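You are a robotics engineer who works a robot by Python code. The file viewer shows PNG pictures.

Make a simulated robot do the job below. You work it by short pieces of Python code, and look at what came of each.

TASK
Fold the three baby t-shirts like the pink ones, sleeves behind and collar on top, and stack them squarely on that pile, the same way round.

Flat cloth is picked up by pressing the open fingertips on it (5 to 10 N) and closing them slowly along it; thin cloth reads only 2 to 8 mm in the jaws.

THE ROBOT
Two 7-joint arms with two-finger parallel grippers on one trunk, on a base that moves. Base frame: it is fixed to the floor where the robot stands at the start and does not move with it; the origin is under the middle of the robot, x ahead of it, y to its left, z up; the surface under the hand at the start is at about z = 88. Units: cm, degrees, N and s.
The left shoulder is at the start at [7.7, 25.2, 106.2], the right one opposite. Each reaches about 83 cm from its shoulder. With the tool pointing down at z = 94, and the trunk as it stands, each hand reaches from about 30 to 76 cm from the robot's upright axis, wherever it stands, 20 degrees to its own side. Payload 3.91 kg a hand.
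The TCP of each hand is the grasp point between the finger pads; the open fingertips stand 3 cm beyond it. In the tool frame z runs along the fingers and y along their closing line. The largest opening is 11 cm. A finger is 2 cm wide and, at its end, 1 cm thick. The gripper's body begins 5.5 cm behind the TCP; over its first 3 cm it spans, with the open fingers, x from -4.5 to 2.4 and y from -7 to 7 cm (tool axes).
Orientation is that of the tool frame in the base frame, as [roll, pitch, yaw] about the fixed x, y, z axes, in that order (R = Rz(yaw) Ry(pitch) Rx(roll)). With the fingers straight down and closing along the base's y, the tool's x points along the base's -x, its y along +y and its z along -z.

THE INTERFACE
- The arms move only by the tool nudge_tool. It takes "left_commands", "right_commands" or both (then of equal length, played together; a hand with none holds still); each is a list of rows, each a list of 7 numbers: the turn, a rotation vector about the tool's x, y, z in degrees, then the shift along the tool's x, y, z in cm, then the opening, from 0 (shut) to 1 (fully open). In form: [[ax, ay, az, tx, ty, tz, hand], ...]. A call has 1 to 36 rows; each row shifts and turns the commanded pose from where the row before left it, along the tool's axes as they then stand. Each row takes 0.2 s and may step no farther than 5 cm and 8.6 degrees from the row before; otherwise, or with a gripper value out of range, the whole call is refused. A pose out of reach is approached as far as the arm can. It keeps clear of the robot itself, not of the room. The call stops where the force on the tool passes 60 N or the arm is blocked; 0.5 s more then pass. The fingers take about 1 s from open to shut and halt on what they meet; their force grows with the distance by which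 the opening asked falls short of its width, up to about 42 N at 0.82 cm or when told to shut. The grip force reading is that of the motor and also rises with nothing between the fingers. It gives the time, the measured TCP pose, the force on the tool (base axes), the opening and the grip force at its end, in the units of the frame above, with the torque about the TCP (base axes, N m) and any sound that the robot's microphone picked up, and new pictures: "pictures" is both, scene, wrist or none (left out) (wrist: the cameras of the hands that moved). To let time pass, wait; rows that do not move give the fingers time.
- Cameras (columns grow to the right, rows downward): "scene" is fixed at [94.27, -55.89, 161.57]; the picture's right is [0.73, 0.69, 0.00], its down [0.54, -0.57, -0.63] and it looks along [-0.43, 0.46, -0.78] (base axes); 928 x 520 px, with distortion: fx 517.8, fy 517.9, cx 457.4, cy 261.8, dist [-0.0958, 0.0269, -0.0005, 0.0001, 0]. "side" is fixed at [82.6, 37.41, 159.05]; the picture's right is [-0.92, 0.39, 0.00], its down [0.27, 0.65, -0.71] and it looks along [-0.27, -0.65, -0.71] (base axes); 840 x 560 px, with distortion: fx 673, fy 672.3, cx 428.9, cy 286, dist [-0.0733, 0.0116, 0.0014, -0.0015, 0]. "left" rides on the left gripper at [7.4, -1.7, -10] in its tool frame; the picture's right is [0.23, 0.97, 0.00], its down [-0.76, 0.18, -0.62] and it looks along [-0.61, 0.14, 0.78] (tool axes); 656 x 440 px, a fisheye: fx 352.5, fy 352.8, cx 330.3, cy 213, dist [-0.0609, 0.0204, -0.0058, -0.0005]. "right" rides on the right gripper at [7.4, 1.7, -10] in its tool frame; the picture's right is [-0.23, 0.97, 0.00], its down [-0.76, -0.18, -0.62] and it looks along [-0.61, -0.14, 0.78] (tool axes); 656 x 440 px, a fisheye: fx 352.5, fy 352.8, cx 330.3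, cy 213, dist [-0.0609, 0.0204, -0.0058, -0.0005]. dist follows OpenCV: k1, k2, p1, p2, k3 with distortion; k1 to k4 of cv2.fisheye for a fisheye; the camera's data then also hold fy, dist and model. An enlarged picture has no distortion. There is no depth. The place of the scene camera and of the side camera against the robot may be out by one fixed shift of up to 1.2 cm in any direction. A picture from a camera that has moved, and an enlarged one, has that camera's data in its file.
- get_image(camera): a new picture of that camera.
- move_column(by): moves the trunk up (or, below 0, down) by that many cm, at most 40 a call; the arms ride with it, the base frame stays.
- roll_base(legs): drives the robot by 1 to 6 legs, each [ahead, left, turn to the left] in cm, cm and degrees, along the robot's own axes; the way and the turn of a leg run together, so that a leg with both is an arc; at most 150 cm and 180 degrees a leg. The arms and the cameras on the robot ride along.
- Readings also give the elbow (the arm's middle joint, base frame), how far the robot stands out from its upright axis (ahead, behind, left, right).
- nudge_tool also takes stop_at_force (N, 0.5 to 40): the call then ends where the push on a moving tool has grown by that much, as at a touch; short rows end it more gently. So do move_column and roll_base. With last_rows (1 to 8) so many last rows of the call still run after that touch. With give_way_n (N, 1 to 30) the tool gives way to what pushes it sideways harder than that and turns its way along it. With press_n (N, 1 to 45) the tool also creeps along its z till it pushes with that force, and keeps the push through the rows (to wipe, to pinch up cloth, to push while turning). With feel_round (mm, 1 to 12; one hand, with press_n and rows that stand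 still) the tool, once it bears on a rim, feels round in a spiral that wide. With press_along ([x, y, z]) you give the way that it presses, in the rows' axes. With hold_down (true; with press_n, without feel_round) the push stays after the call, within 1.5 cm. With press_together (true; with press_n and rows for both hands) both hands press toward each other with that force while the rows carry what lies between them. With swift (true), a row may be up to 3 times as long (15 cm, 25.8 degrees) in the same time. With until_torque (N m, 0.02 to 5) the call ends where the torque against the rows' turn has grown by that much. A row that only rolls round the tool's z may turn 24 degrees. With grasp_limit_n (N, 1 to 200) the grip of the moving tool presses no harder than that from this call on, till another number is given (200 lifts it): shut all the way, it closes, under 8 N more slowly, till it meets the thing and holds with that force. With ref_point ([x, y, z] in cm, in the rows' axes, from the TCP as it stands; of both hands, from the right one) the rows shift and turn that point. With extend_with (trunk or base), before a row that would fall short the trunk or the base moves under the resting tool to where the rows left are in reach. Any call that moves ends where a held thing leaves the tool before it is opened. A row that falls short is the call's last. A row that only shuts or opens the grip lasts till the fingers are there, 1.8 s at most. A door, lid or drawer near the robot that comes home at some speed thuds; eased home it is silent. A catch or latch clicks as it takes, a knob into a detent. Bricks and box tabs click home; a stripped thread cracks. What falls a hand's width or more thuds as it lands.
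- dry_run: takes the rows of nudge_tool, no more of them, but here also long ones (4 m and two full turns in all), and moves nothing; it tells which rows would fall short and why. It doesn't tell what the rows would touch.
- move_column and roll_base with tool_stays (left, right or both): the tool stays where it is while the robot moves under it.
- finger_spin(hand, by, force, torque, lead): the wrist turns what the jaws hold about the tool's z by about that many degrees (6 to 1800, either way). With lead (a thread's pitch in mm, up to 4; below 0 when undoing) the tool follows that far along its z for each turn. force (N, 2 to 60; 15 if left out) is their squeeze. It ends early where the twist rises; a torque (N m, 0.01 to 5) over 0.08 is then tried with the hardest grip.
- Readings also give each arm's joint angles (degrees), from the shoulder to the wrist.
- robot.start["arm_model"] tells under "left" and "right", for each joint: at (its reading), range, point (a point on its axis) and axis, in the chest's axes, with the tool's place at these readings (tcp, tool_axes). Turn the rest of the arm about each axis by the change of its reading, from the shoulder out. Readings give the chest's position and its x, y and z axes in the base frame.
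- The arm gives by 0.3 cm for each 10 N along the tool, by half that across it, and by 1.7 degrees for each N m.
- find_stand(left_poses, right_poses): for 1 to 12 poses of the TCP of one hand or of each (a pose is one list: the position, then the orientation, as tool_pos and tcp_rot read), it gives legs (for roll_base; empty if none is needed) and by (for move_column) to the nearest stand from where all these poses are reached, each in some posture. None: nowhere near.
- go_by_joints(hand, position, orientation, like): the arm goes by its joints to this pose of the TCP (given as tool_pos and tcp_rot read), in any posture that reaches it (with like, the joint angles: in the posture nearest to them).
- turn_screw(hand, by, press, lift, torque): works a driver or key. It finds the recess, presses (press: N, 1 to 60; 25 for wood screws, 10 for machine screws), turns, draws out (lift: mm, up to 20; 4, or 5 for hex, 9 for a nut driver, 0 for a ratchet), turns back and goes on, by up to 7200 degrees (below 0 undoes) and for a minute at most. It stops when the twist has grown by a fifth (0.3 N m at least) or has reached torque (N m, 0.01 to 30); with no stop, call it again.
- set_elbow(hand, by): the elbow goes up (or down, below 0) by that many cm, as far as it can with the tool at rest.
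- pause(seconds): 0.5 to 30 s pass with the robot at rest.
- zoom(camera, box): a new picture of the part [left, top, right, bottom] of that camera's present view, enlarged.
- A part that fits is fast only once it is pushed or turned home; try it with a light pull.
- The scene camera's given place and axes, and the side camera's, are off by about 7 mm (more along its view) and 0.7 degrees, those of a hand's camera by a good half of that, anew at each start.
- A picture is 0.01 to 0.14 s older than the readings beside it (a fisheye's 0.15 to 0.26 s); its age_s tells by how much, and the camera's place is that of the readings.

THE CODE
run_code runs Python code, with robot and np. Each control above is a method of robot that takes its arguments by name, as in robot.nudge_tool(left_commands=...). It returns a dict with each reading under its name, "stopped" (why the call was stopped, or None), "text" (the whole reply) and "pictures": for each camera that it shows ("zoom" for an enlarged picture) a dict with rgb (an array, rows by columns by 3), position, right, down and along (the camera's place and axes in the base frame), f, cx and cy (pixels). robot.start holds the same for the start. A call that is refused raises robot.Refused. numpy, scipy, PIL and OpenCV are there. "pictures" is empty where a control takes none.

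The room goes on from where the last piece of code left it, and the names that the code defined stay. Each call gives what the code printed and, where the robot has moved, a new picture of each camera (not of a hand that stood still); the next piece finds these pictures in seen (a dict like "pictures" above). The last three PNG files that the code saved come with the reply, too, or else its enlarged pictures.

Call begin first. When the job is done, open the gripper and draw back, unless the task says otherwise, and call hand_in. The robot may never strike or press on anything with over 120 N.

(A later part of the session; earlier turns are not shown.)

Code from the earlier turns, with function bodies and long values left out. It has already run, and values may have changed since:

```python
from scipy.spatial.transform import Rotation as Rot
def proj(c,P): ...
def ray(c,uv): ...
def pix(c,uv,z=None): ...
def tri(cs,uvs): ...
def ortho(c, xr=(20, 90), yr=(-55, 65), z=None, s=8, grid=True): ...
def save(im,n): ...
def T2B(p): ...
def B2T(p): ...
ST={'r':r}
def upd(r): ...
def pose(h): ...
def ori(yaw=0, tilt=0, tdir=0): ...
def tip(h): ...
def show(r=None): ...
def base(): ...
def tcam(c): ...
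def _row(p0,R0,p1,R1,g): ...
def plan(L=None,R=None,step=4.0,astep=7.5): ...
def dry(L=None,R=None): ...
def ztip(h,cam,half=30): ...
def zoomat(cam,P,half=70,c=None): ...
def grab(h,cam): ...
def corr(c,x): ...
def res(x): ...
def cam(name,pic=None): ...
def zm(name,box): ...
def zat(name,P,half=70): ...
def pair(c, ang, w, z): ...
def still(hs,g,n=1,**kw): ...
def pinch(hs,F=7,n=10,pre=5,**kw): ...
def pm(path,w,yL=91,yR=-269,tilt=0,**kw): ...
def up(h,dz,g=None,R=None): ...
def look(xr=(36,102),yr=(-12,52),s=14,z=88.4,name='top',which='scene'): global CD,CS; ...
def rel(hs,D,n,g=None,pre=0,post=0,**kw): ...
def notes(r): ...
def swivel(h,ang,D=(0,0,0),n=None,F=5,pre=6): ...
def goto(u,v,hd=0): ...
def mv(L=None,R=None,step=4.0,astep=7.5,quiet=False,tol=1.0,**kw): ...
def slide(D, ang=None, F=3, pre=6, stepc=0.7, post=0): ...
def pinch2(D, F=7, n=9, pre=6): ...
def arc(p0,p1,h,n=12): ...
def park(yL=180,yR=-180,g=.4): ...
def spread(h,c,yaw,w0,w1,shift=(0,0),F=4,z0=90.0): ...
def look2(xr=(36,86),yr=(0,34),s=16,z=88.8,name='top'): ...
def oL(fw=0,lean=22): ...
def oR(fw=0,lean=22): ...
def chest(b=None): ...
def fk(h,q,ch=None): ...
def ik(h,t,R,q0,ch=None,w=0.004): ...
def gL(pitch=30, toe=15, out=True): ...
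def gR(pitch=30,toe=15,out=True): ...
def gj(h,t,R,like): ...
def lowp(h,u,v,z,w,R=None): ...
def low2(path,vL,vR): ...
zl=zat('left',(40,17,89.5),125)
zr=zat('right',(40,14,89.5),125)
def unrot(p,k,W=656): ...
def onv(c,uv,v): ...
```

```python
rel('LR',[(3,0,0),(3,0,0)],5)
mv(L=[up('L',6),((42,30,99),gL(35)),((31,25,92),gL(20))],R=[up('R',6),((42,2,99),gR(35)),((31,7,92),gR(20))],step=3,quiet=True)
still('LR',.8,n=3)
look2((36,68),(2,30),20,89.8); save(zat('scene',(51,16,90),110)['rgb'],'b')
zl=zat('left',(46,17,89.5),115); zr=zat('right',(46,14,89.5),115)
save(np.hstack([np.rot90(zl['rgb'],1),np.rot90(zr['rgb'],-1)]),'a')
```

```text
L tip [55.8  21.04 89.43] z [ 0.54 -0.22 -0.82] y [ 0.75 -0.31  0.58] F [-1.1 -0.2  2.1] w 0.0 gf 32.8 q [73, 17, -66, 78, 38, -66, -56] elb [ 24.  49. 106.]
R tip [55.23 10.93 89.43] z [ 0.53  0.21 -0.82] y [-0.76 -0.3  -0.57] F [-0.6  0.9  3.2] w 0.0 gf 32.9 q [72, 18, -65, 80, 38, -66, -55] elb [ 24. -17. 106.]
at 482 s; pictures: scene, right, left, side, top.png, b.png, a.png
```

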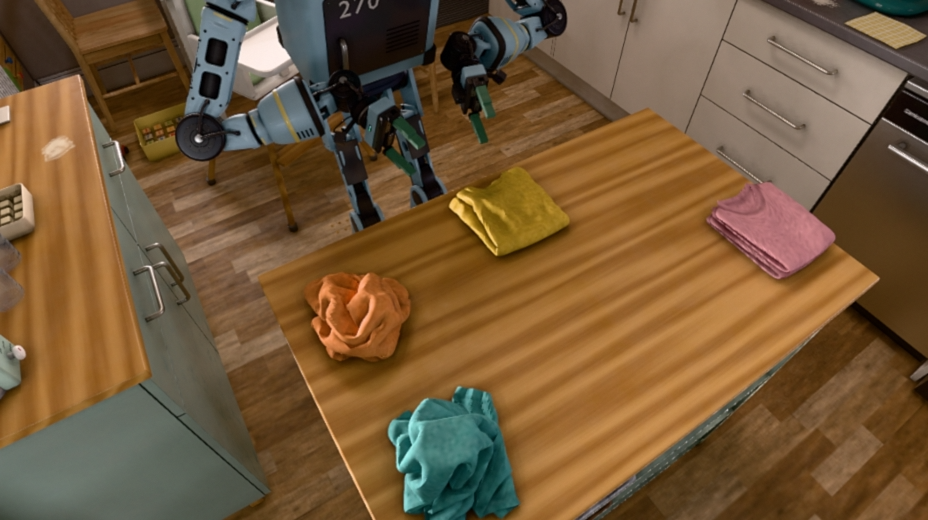

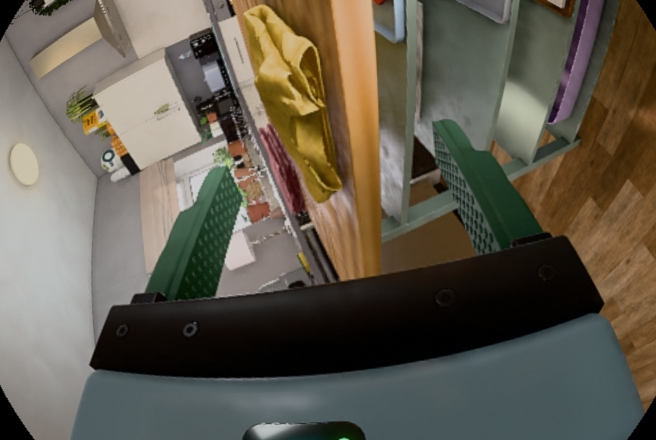

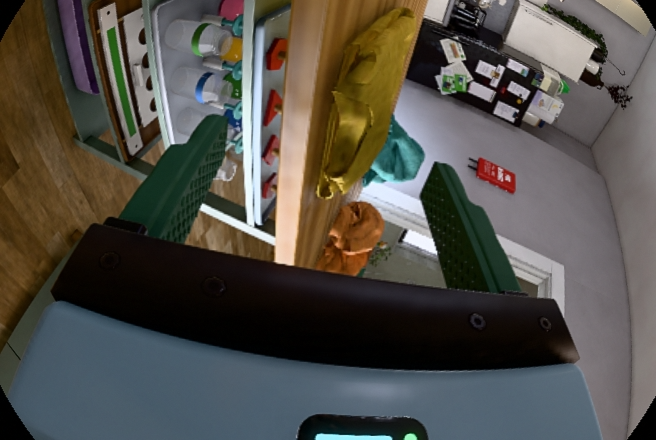

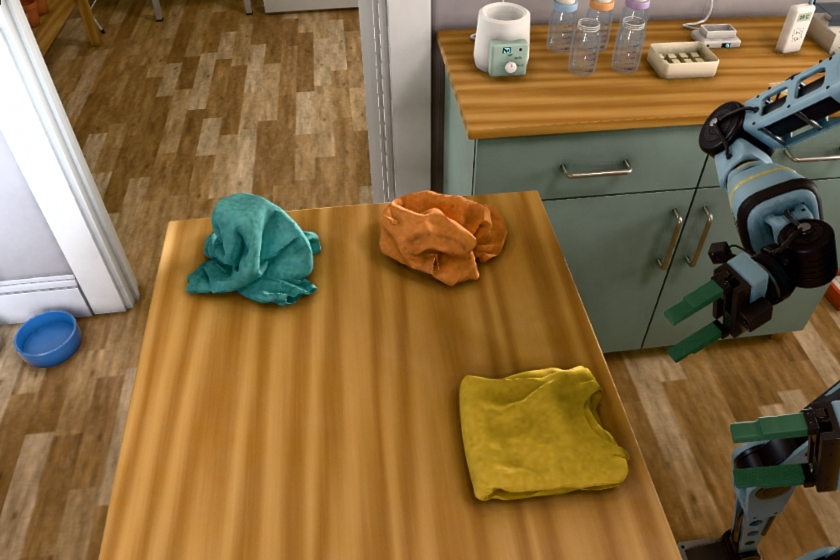

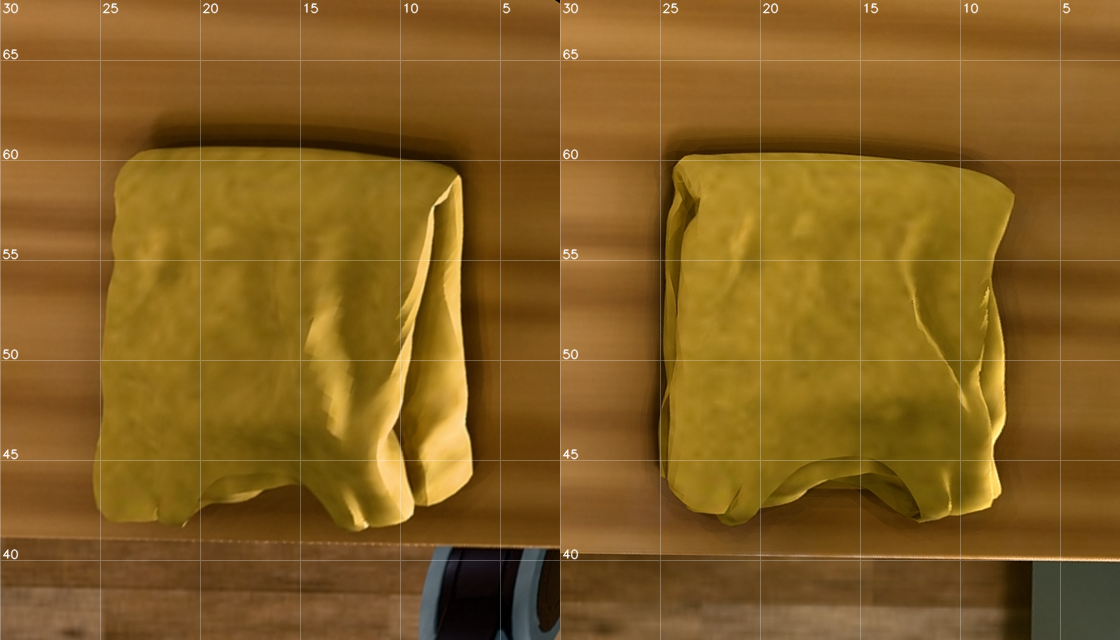

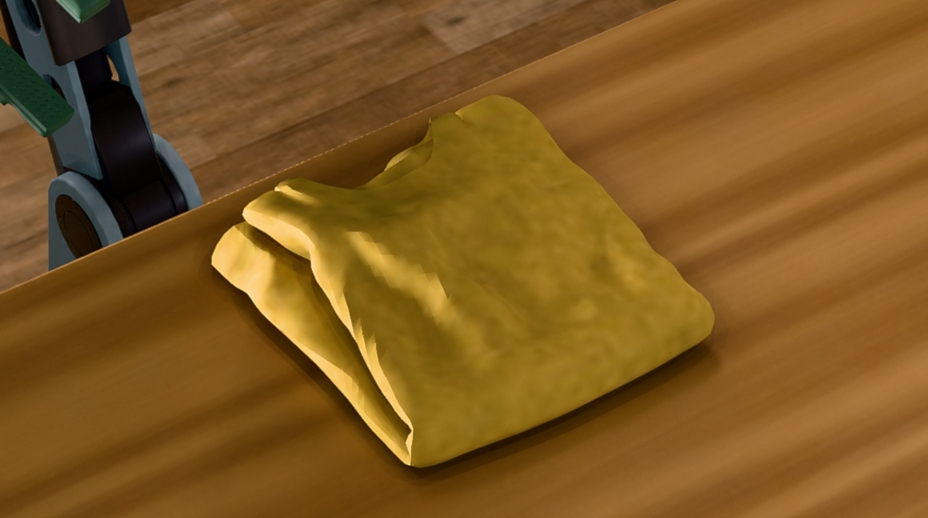

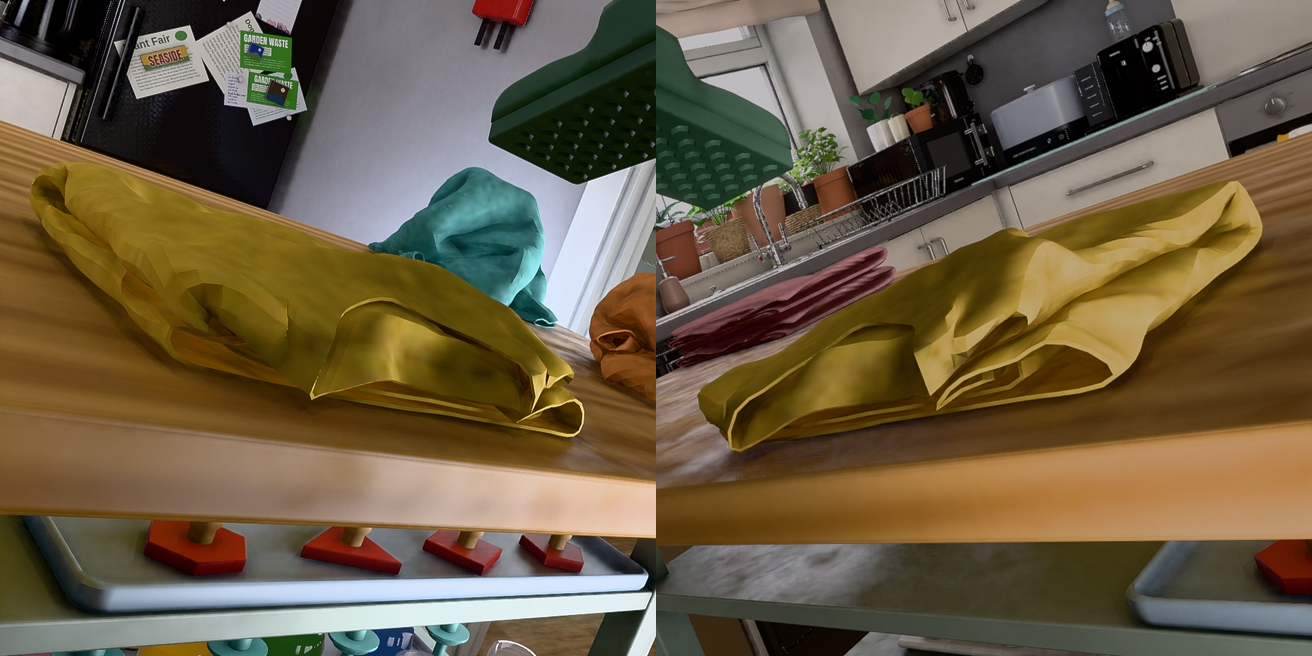

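```python
print('hem',onv(zl,unrot((172,360),1),24.0).round(1),tri([zl,zr],[unrot((580,435),1),unrot((447,388),-1)]))
def slide_to_edge(uL,vL,uR,vR,dL,dR):
    mv(L=[((36,vL+3,97),gL(30),0),((uL,vL+.5,96),gL(55,22)),((uL,vL,92),)],R=[((36,vR-3,97),gR(30),0),((uR,vR-.5,96),gR(55,22)),((uR,vR,92),)],step=2.5,quiet=True)
    mv(L=((uL,vL,88.8),),step=.4,stop_at_force=2.5,quiet=True); mv(R=((uR,vR,88.8),),step=.4,stop_at_force=2.5,quiet=True)
    rel('LR',[(0,0,-.1),(0,0,-.1)],1)
    rel('LR',[(dL,0,0),(dR,0,0)],10)
    mv(L=[up('L',6),((34,vL+3.5,97),gL(25)),((31,vL+2.8,89.4),gL(20),.8)],R=[up('R',6),((34,vR-3.5,97),gR(25)),((31,vR-2.8,89.4),gR(20),.8)],step=2.5,quiet=True)
slide_to_edge(51,21.3,50,11.3,-5.8,-5.0)
zl=zat('left',(40,17,89.5),125); zr=zat('right',(40,14,89.5),125)
save(np.hstack([np.rot90(zl['rgb'],1),np.rot90(zr['rgb'],-1)]),'a')
```

```text
hem [44.4 24.  88.1] (array([42.87841565,  7.56515319, 88.19466686]), [0.07550578077285683, 0.07550578077285534])
STOPPED: stopped in row 8 (left hand): the force on the tool changed by as much as was asked; the commanded pose now lies on the row's line, as far along as the tool got
L tip [50.89 21.23 89.62] z [ 0.53 -0.22 -0.82] y [ 0.76 -0.31  0.58] F [-0.4 -0.8  1.6] w 0.01 gf 32.4 q [67, 21, -62, 92, 33, -73, -52] elb [ 21.  51. 104.]
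R tip [50.01 11.1  91.81] z [ 0.53  0.22 -0.82] y [-0.76 -0.31 -0.57] F [ 0.7  0.8 -0.3] w 0.0 gf 29.5 q [67, 21, -60, 96, 33, -77, -52] elb [ 21. -19. 104.]
STOPPED: stopped in row 8 (right hand): the force on the tool changed by as much as was asked; the commanded pose now lies on the row's line, as far along as the tool got
L tip [50.9  21.22 89.7 ] z [ 0.53 -0.22 -0.82] y [ 0.76 -0.31  0.58] F [ 0.5 -0.6  2.4] w 0.01 gf 32.5 q [67, 21, -62, 92, 33, -73, -52] elb [ 21.  51. 104.]
R tip [49.88 11.27 89.56] z [ 0.53  0.22 -0.82] y [-0.76 -0.31 -0.57] F [ 0.5 -0.7  1.7] w 0.0 gf 29.3 q [65, 21, -61, 94, 32, -74, -52] elb [ 21. -18. 103.]
L tip [50.85 21.25 89.56] z [ 0.53 -0.22 -0.82] y [ 0.76 -0.31  0.58] F [ 0.8 -0.7  2.8] w 0.01 gf 32.8 q [67, 21, -62, 92, 33, -73, -52] elb [ 21.  51. 103.]
R tip [49.91 11.27 89.53] z [ 0.53  0.22 -0.82] y [-0.76 -0.31 -0.57] F [-1.3  0.1  2.8] w 0.0 gf 29.7 q [65, 21, -61, 94, 32, -74, -52] elb [ 21. -18. 103.]
L tip [45.08 21.21 89.56] z [ 0.53 -0.22 -0.82] y [ 0.76 -0.31  0.58] F [0.2 0.4 1.6] w 0.01 gf 32.2 q [62, 25, -63, 105, 29, -78, -46] elb [ 19.  53. 102.]
R tip [44.97 11.35 89.41] z [ 0.53  0.22 -0.82] y [-0.76 -0.31 -0.58] F [ 1.4 -0.5  2.6] w 0.0 gf 29.5 q [61, 24, -62, 106, 28, -79, -46] elb [ 19. -20. 102.]
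at 495 s; pictures: scene, right, left, side, a.png
```

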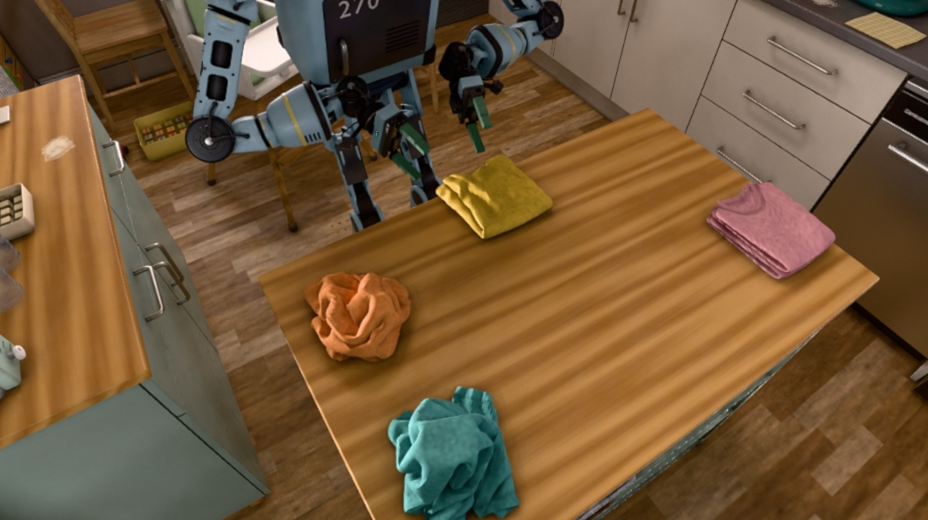

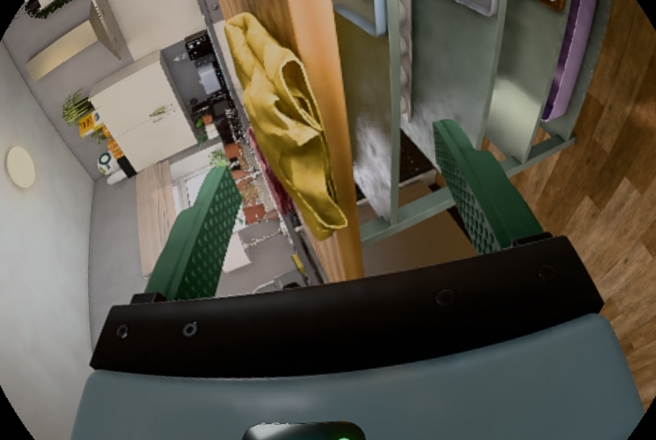

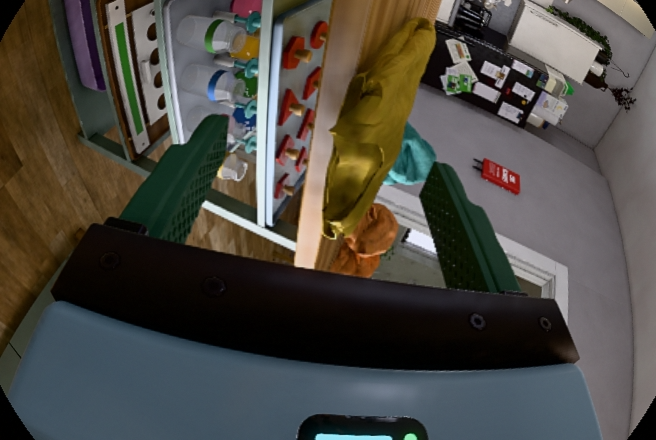

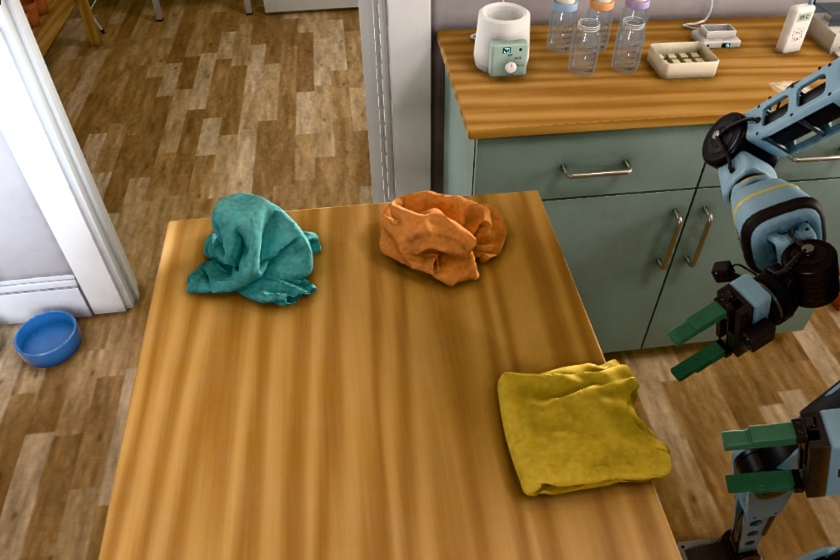

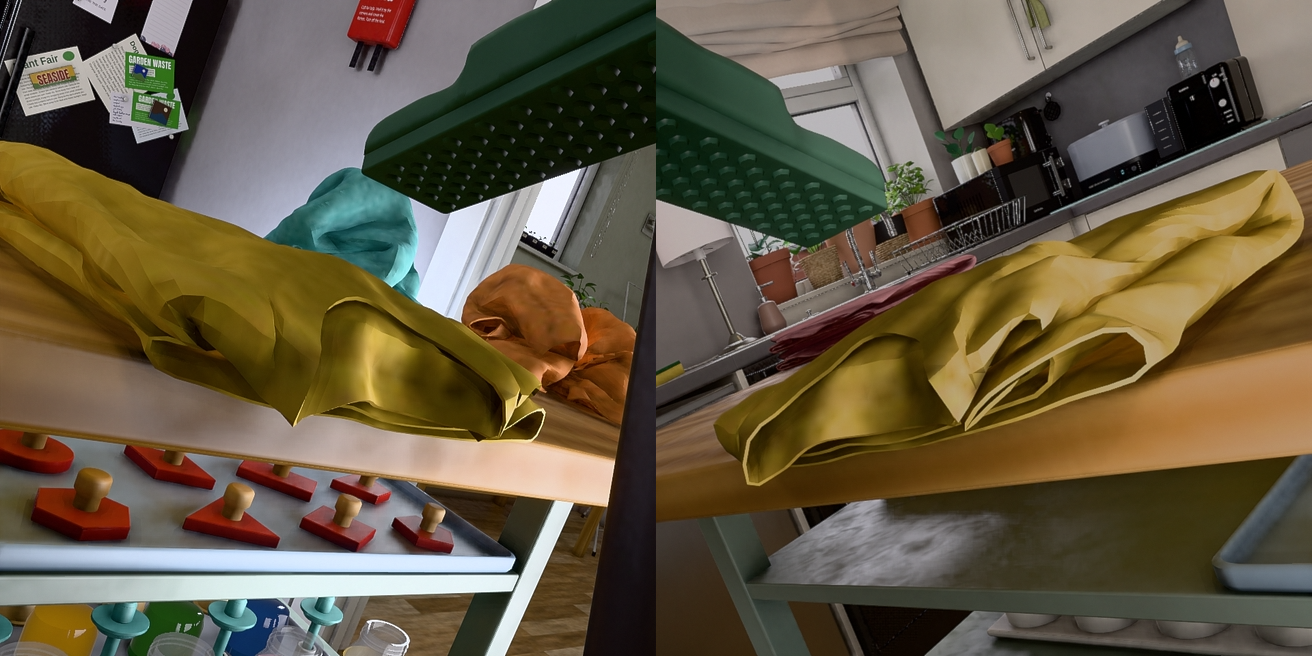

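```python
def feel_edge(vL,vR):
    mv(L=lowp('L',37.5,vL+.5,86.6,7),R=lowp('R',37.5,vR-.5,86.6,7),step=1.5,quiet=True)
    E={}
    for h,v in(('L',vL),('R',vR)):
        mv(**{h:lowp(h,41,v,86.6,7)},step=.3,stop_at_force=2,quiet=True)
        R=pose(h)[1]; P=tip(h)-R[:,1]*np.sign(R[2,1])*3.5; E[h]=P[0]
    print('edge',E); return E
E=feel_edge(22.2,10.0)
save(np.hstack([np.rot90(cam('left')['rgb'],1),np.rot90(cam('right')['rgb'],-1)]),'a')
```

```text
STOPPED: stopped in row 7 (left hand): the force on the tool changed by as much as was asked; the commanded pose now lies on the row's line, as far along as the tool got
L tip [40.09 22.16 89.9 ] z [ 0.91 -0.24 -0.34] y [ 0.33 -0.09  0.94] F [-0.7  0.1  0.6] w 6.99 gf 0.0 q [45, 32, -73, 119, -27, -64, -16] elb [11. 57. 97.]
R tip [38.77  9.68 90.01] z [ 0.91  0.24 -0.35] y [-0.33 -0.09 -0.94] F [-0.2  1.   0.2] w 7.05 gf 0.0 q [43, 34, -72, 122, -28, -66, -17] elb [ 10. -25.  97.]
STOPPED: stopped in row 7 (right hand): the force on the tool changed by as much as was asked; the commanded pose now lies on the row's line, as far along as the tool got
L tip [40.14 22.2  89.84] z [ 0.91 -0.24 -0.34] y [ 0.33 -0.09  0.94] F [ 0.2 -0.1 -0.9] w 6.96 gf 0.0 q [45, 32, -73, 118, -27, -64, -16] elb [11. 57. 97.]
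R tip [39.98  9.97 90.04] z [ 0.91  0.24 -0.35] y [-0.33 -0.09 -0.94] F [-0.9 -0.3 -0.1] w 7.05 gf 0.0 q [44, 33, -72, 120, -27, -65, -17] elb [ 10. -25.  97.]
edge {'L': np.float64(38.92845469044013), 'R': np.float64(38.81001320271117)}
at 500 s; pictures: scene, right, left, side, a.png
```

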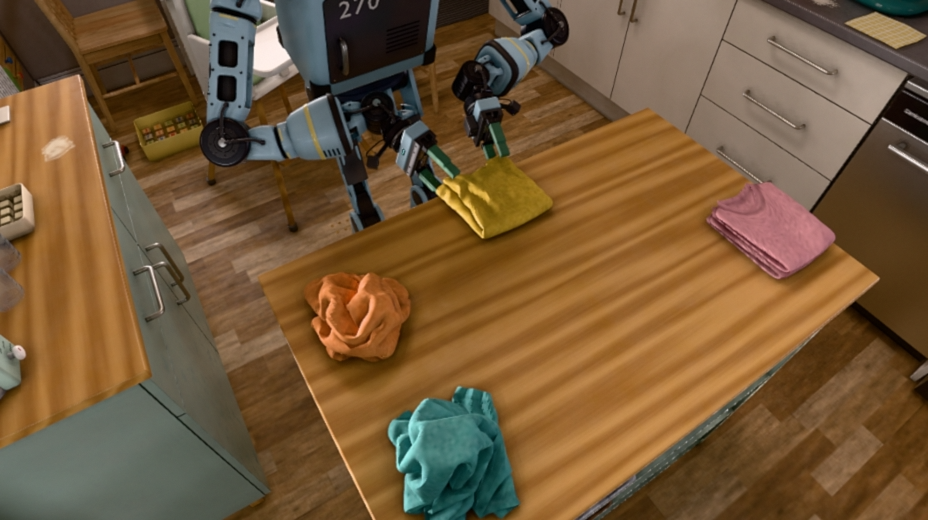

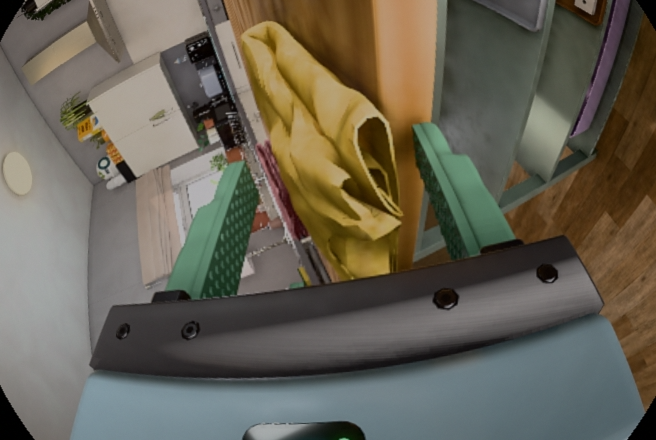

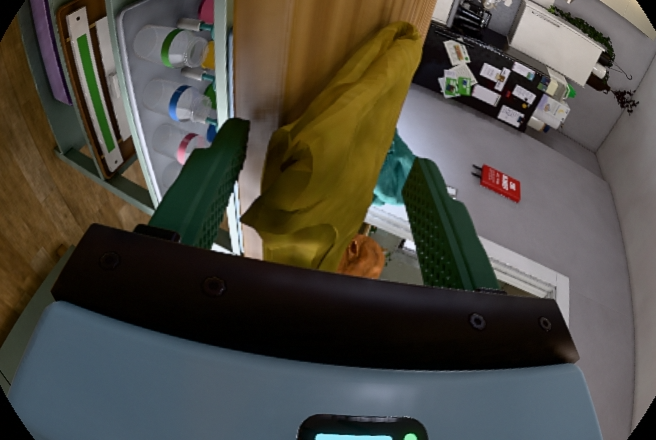

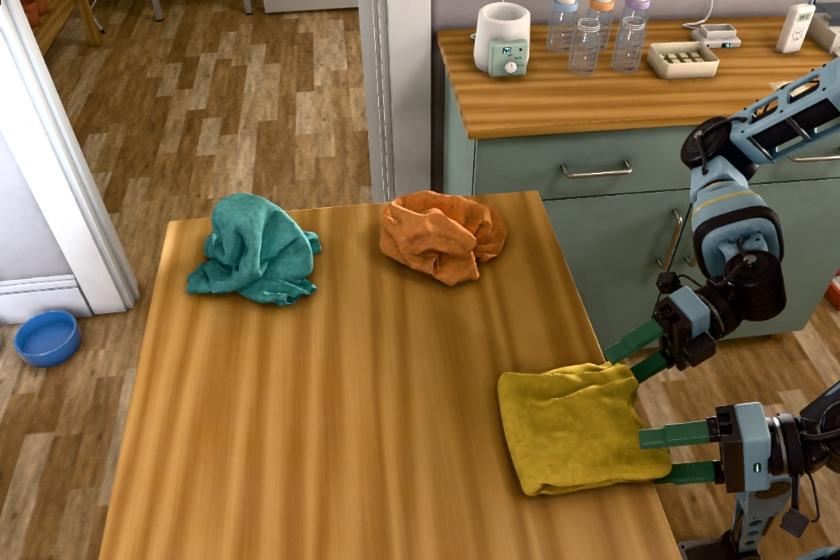

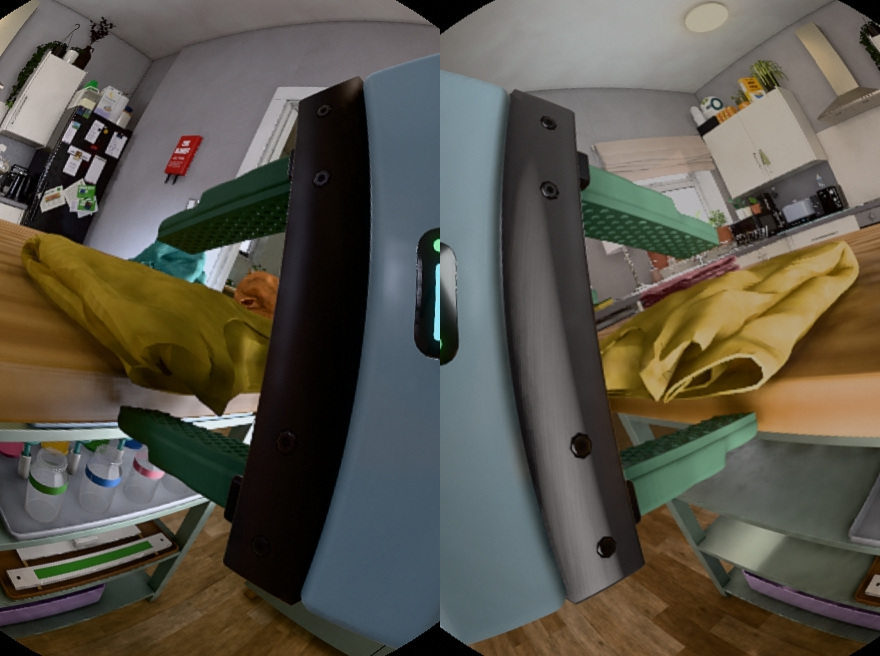

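```python
zl=zat('left',(39,23,88.5),70); zr=zat('right',(39,9,88.5),70)
save(np.hstack([np.rot90(zl['rgb'],1),np.rot90(zr['rgb'],-1)]),'a')
a=cam('left');b=cam('right')
print(onv(a,(266,158),24.2).round(1),onv(b,(386,118),7.4).round(1))
```

```text
[37.2 24.2 88.5] [38.6  7.4 88. ]
at 500 s; pictures: a.png
```

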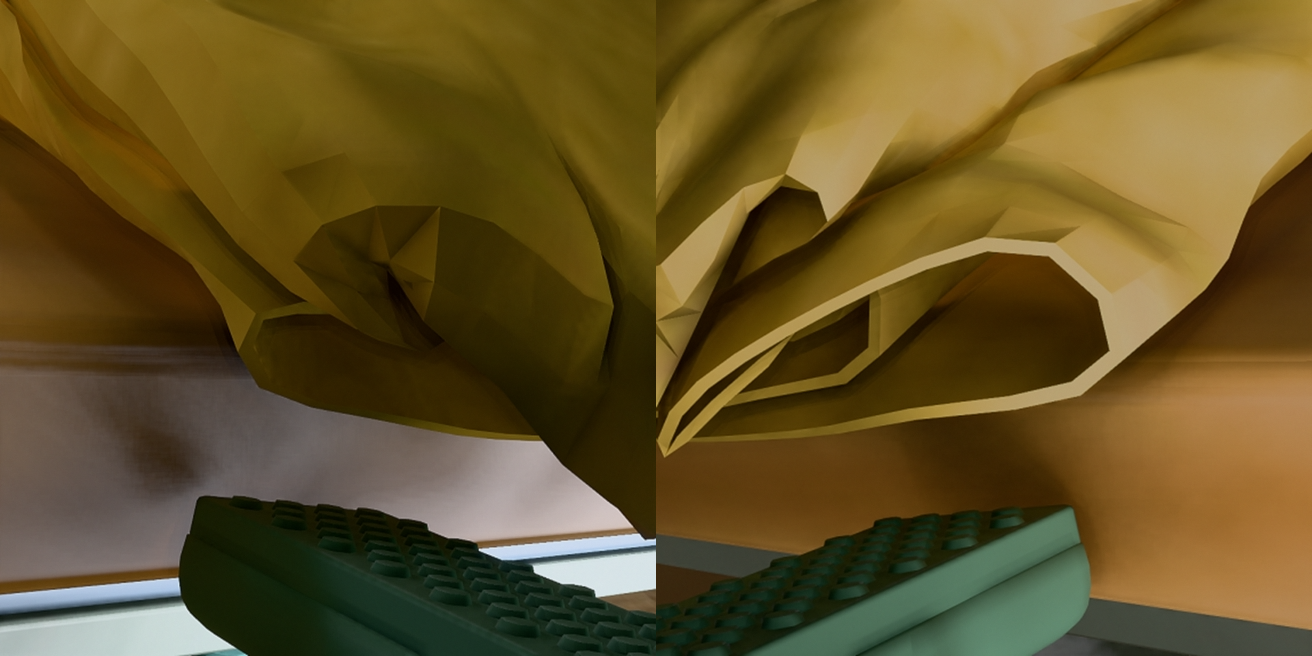

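```python
mv(L=lowp('L',31,24,86.6,7),R=lowp('R',31,8,86.6,7),step=2,quiet=True)
mv(L=up('L',7),R=up('R',7),quiet=True)
import io,contextlib
def hush(f,*a,**k):
    with contextlib.redirect_stdout(io.StringIO()) as s:
        try: return f(*a,**k)
        except Exception:
            import sys; print(s.getvalue()[-1500:],file=sys.__stdout__); raise
hush(slide_to_edge,45.5,21.3,45,11.3,-1.4,-1.2)
mv(L=[lowp('L',33,23.5,85.6,7.5),lowp('L',38.6,22.3,85.9,7.5)],R=[lowp('R',33,8.5,85.6,7.5),lowp('R',38.5,9.8,85.9,7.5)],step=1.2)
zl=zat('left',(39,23,88.5),90); zr=zat('right',(39,9,88.5),90)
save(np.hstack([np.rot90(zl['rgb'],1),np.rot90(zr['rgb'],-1)]),'a')
```

```text
L tip [39.99 22.22 89.52] z [ 0.91 -0.24 -0.34] y [ 0.33 -0.09  0.94] F [-0.3  0.   1. ] w 7.57 gf 0.0 q [44, 32, -72, 118, -28, -64, -16] elb [10. 57. 97.]
R tip [39.86 10.23 89.48] z [ 0.91  0.24 -0.35] y [-0.33 -0.09 -0.94] F [-0.4  0.9 -0.5] w 7.49 gf 0.0 q [42, 32, -71, 118, -29, -64, -17] elb [ 10. -24.  96.]
at 517 s; pictures: scene, right, left, side, a.png
```

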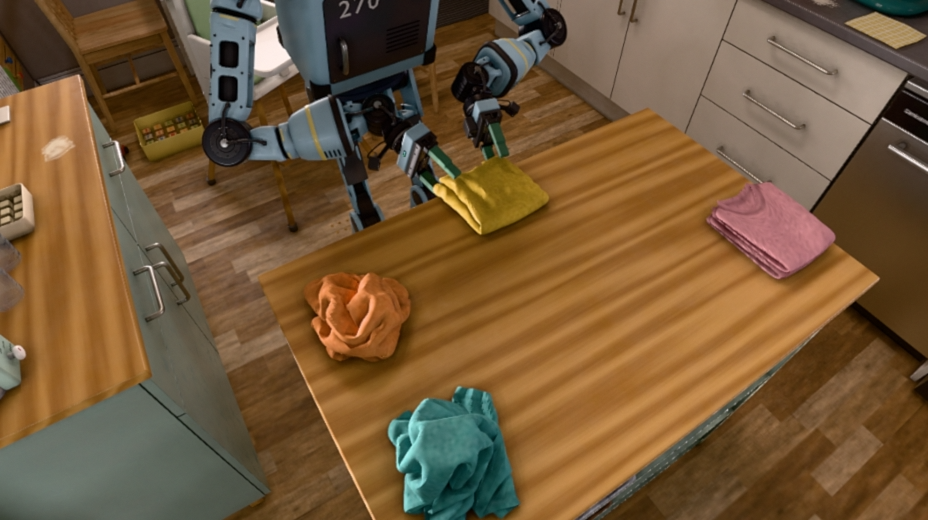

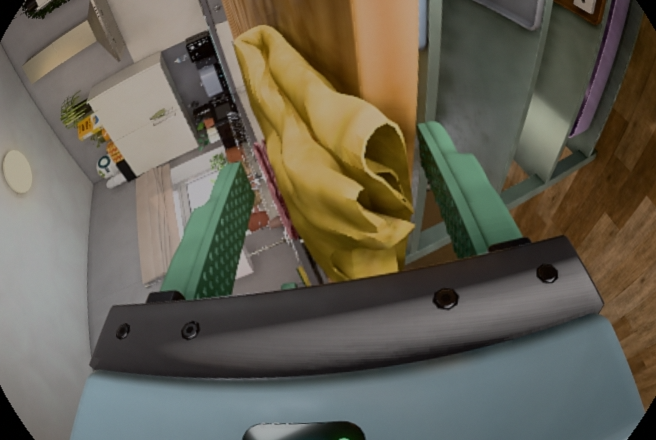

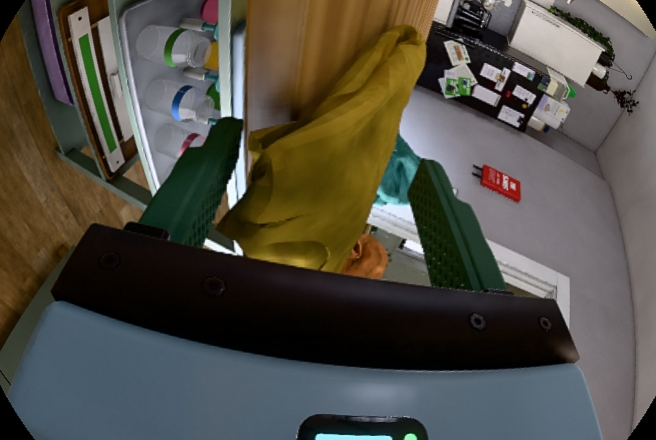

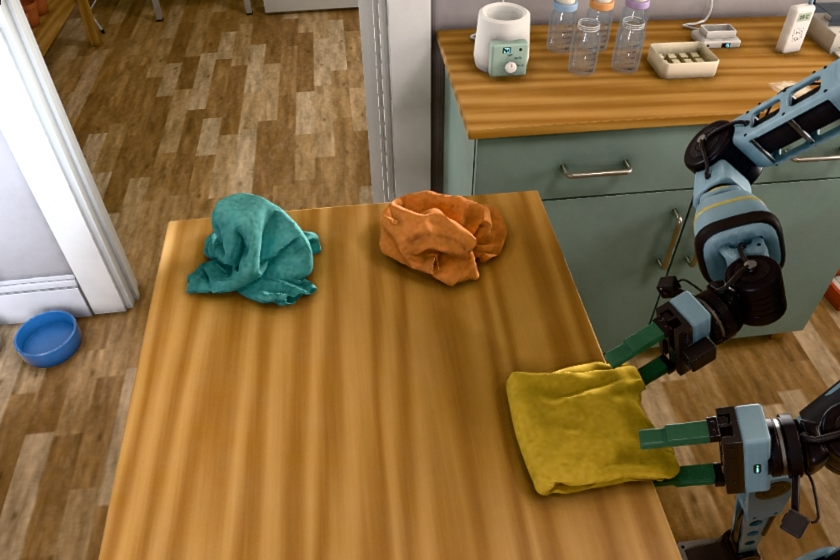

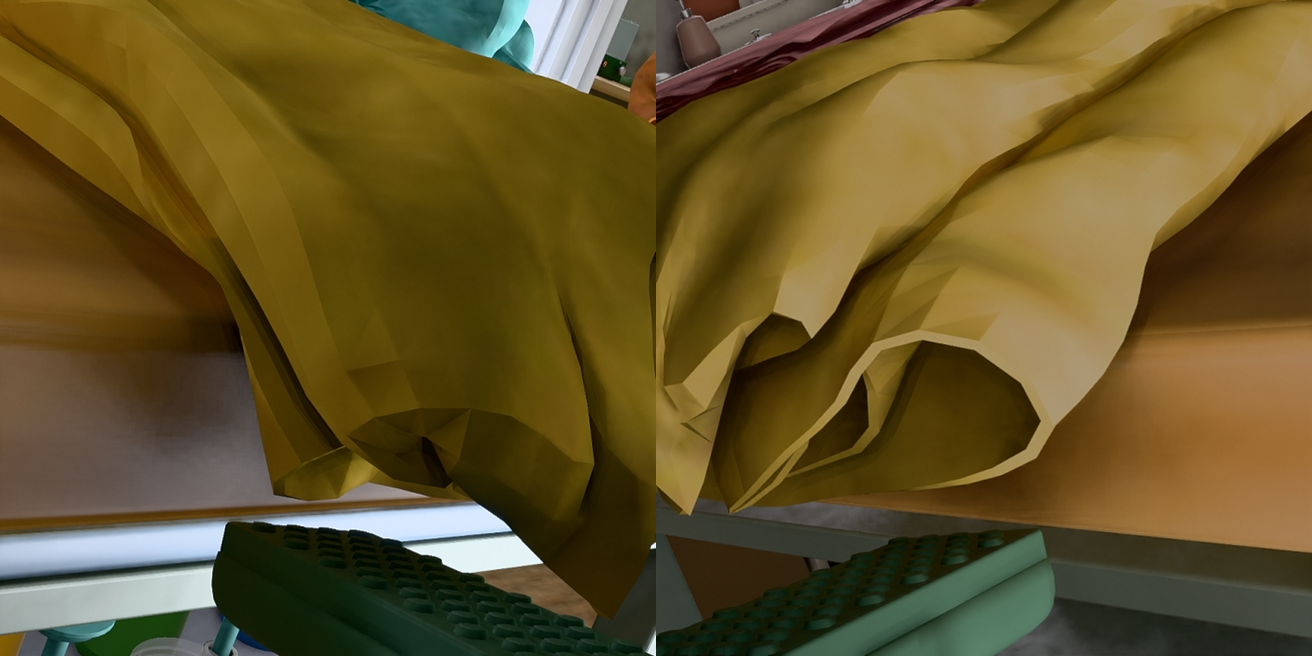

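```python
def grip_end(vL,vR,uE=38.6):
    mv(*low2([(uE,87.0,7.5),(uE-.3,88.2,7),(uE-.2,89.0,6),(uE,89.1,3),(uE,89.1,0)],vL,vR),step=.5,quiet=True)
    still('LR',0,n=3); show()
grip_end(22.3,9.9)
save(np.hstack([np.rot90(cam('left')['rgb'],1),np.rot90(cam('right')['rgb'],-1)]),'a')
tL,tR=tip('L'),tip('R')
mv(L=[(tL+[2,0,5],gL(24)),(tL+[7,.15,13],gL(35))],R=[(tR+[2,0,5],gR(24)),(tR+[7,-.15,13],gR(35))],step=1.5,astep=4)
save(zat('scene',(48,16,96),120)['rgb'],'b')
```

```text
L tip [38.62 22.27 88.94] z [ 0.91 -0.24 -0.34] y [ 0.33 -0.09  0.94] F [ 0.6 -1.   0.7] w 0.61 gf 21.0 q [42, 32, -72, 119, -30, -64, -16] elb [ 9. 57. 96.]
R tip [38.48  9.86 88.91] z [ 0.91  0.24 -0.34] y [-0.33 -0.09 -0.94] F [ 0.4 -0.5  1.9] w 0.71 gf 31.0 q [41, 33, -72, 120, -30, -64, -16] elb [  9. -25.  96.]
L tip [ 45.66  22.27 101.91] z [ 0.79 -0.22 -0.57] y [ 0.55 -0.15  0.82] F [-0.8 -1.   0.1] w 0.6 gf 20.9 q [65, 28, -60, 121, 15, -83, -35] elb [ 19.  54. 103.]
R tip [ 45.6    9.7  102.05] z [ 0.79  0.22 -0.58] y [-0.55 -0.15 -0.82] F [-0.4  1.6  0.4] w 0.71 gf 30.6 q [65, 28, -60, 122, 15, -83, -35] elb [ 19. -23. 104.]
at 524 s; pictures: scene, right, left, side, a.png, b.png
```

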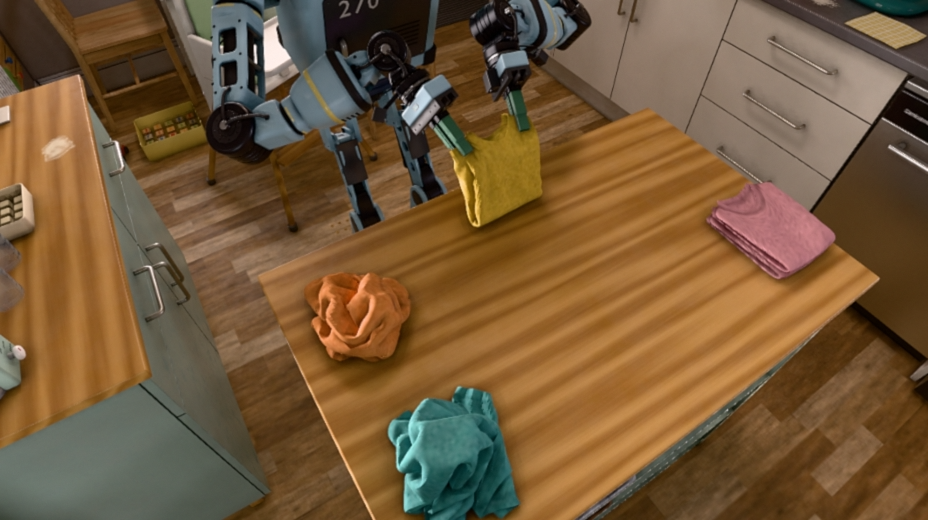

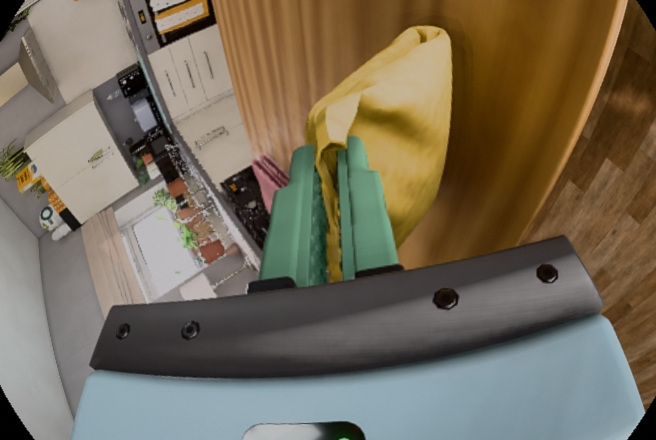

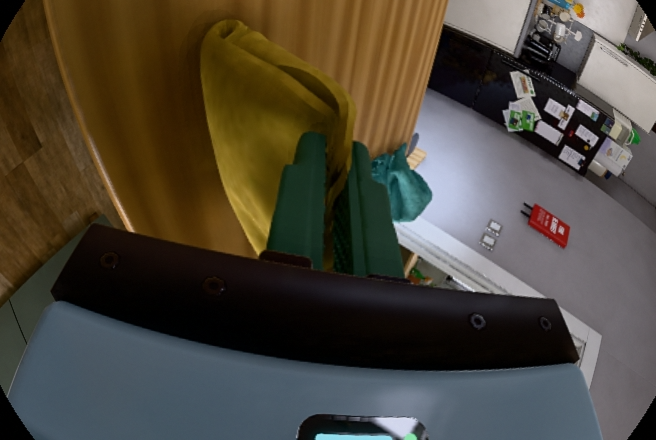

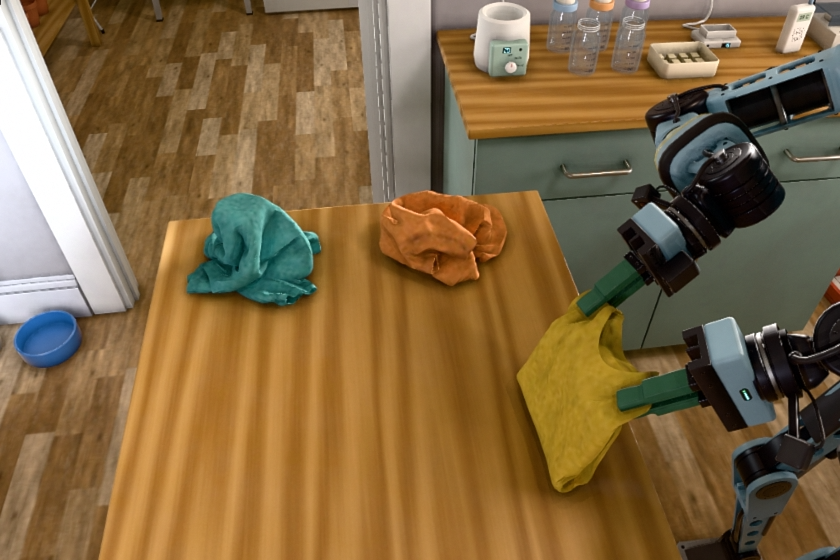

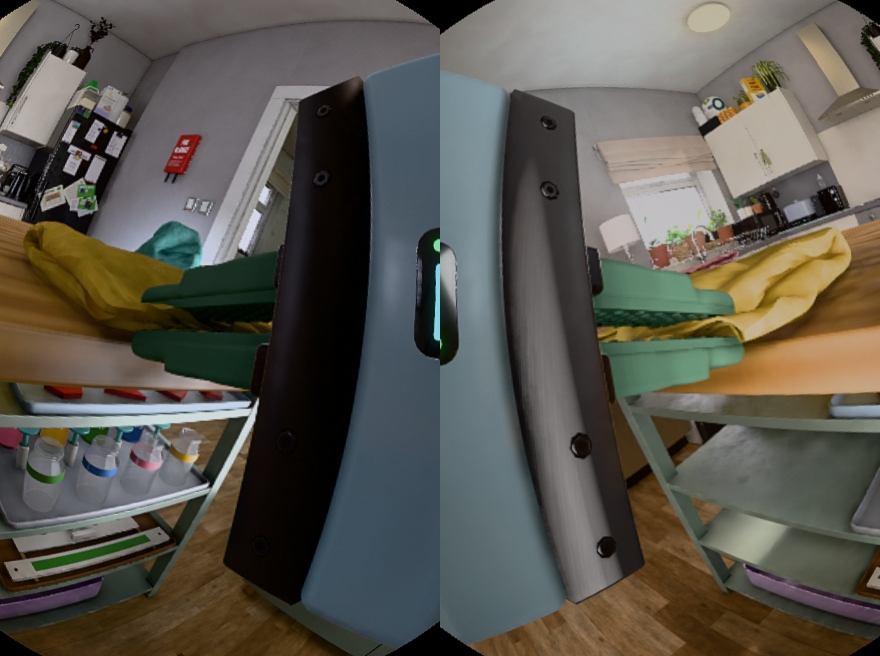

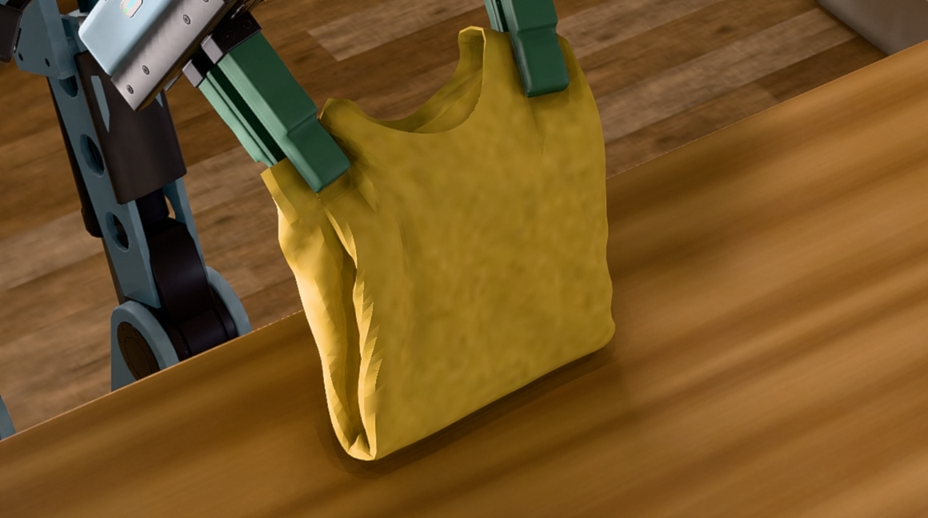

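```python
def hold(u,vc,z,pitch,w=12.6,ang=0): 
    a,b=pair((u,vc),ang,w,z); Rz=Rot.from_euler('z',ang,degrees=True).as_matrix(); return (a,Rz@gL(pitch)),(b,Rz@gR(pitch))
def hmv(path,w=12.6,ang=0,**kw):
    P=[hold(*p,w=w,ang=ang) for p in path]; return mv([p[0] for p in P],[p[1] for p in P],**kw)
hmv([(50,16,108,35),(56,16,111,25)],step=1.5,astep=4)
z1=zat('scene',(58,16,102),110); z2=zat('side',(58,16,102),170); save(z1['rgb'],'a'); save(z2['rgb'],'b')
```

```text
L tip [ 55.9   22.35 111.12] z [ 0.88 -0.23 -0.42] y [ 0.41 -0.11  0.91] F [ 0.5 -0.4  0.1] w 0.6 gf 20.3 q [76, 24, -56, 105, 17, -72, -41] elb [ 23.  52. 108.]
R tip [ 56.01   9.52 110.98] z [ 0.88  0.23 -0.43] y [-0.41 -0.11 -0.9 ] F [-0.5  0.4  0.4] w 0.71 gf 31.2 q [75, 24, -54, 106, 17, -72, -42] elb [ 23. -20. 108.]
at 527 s; pictures: scene, right, left, side, a.png, b.png
```

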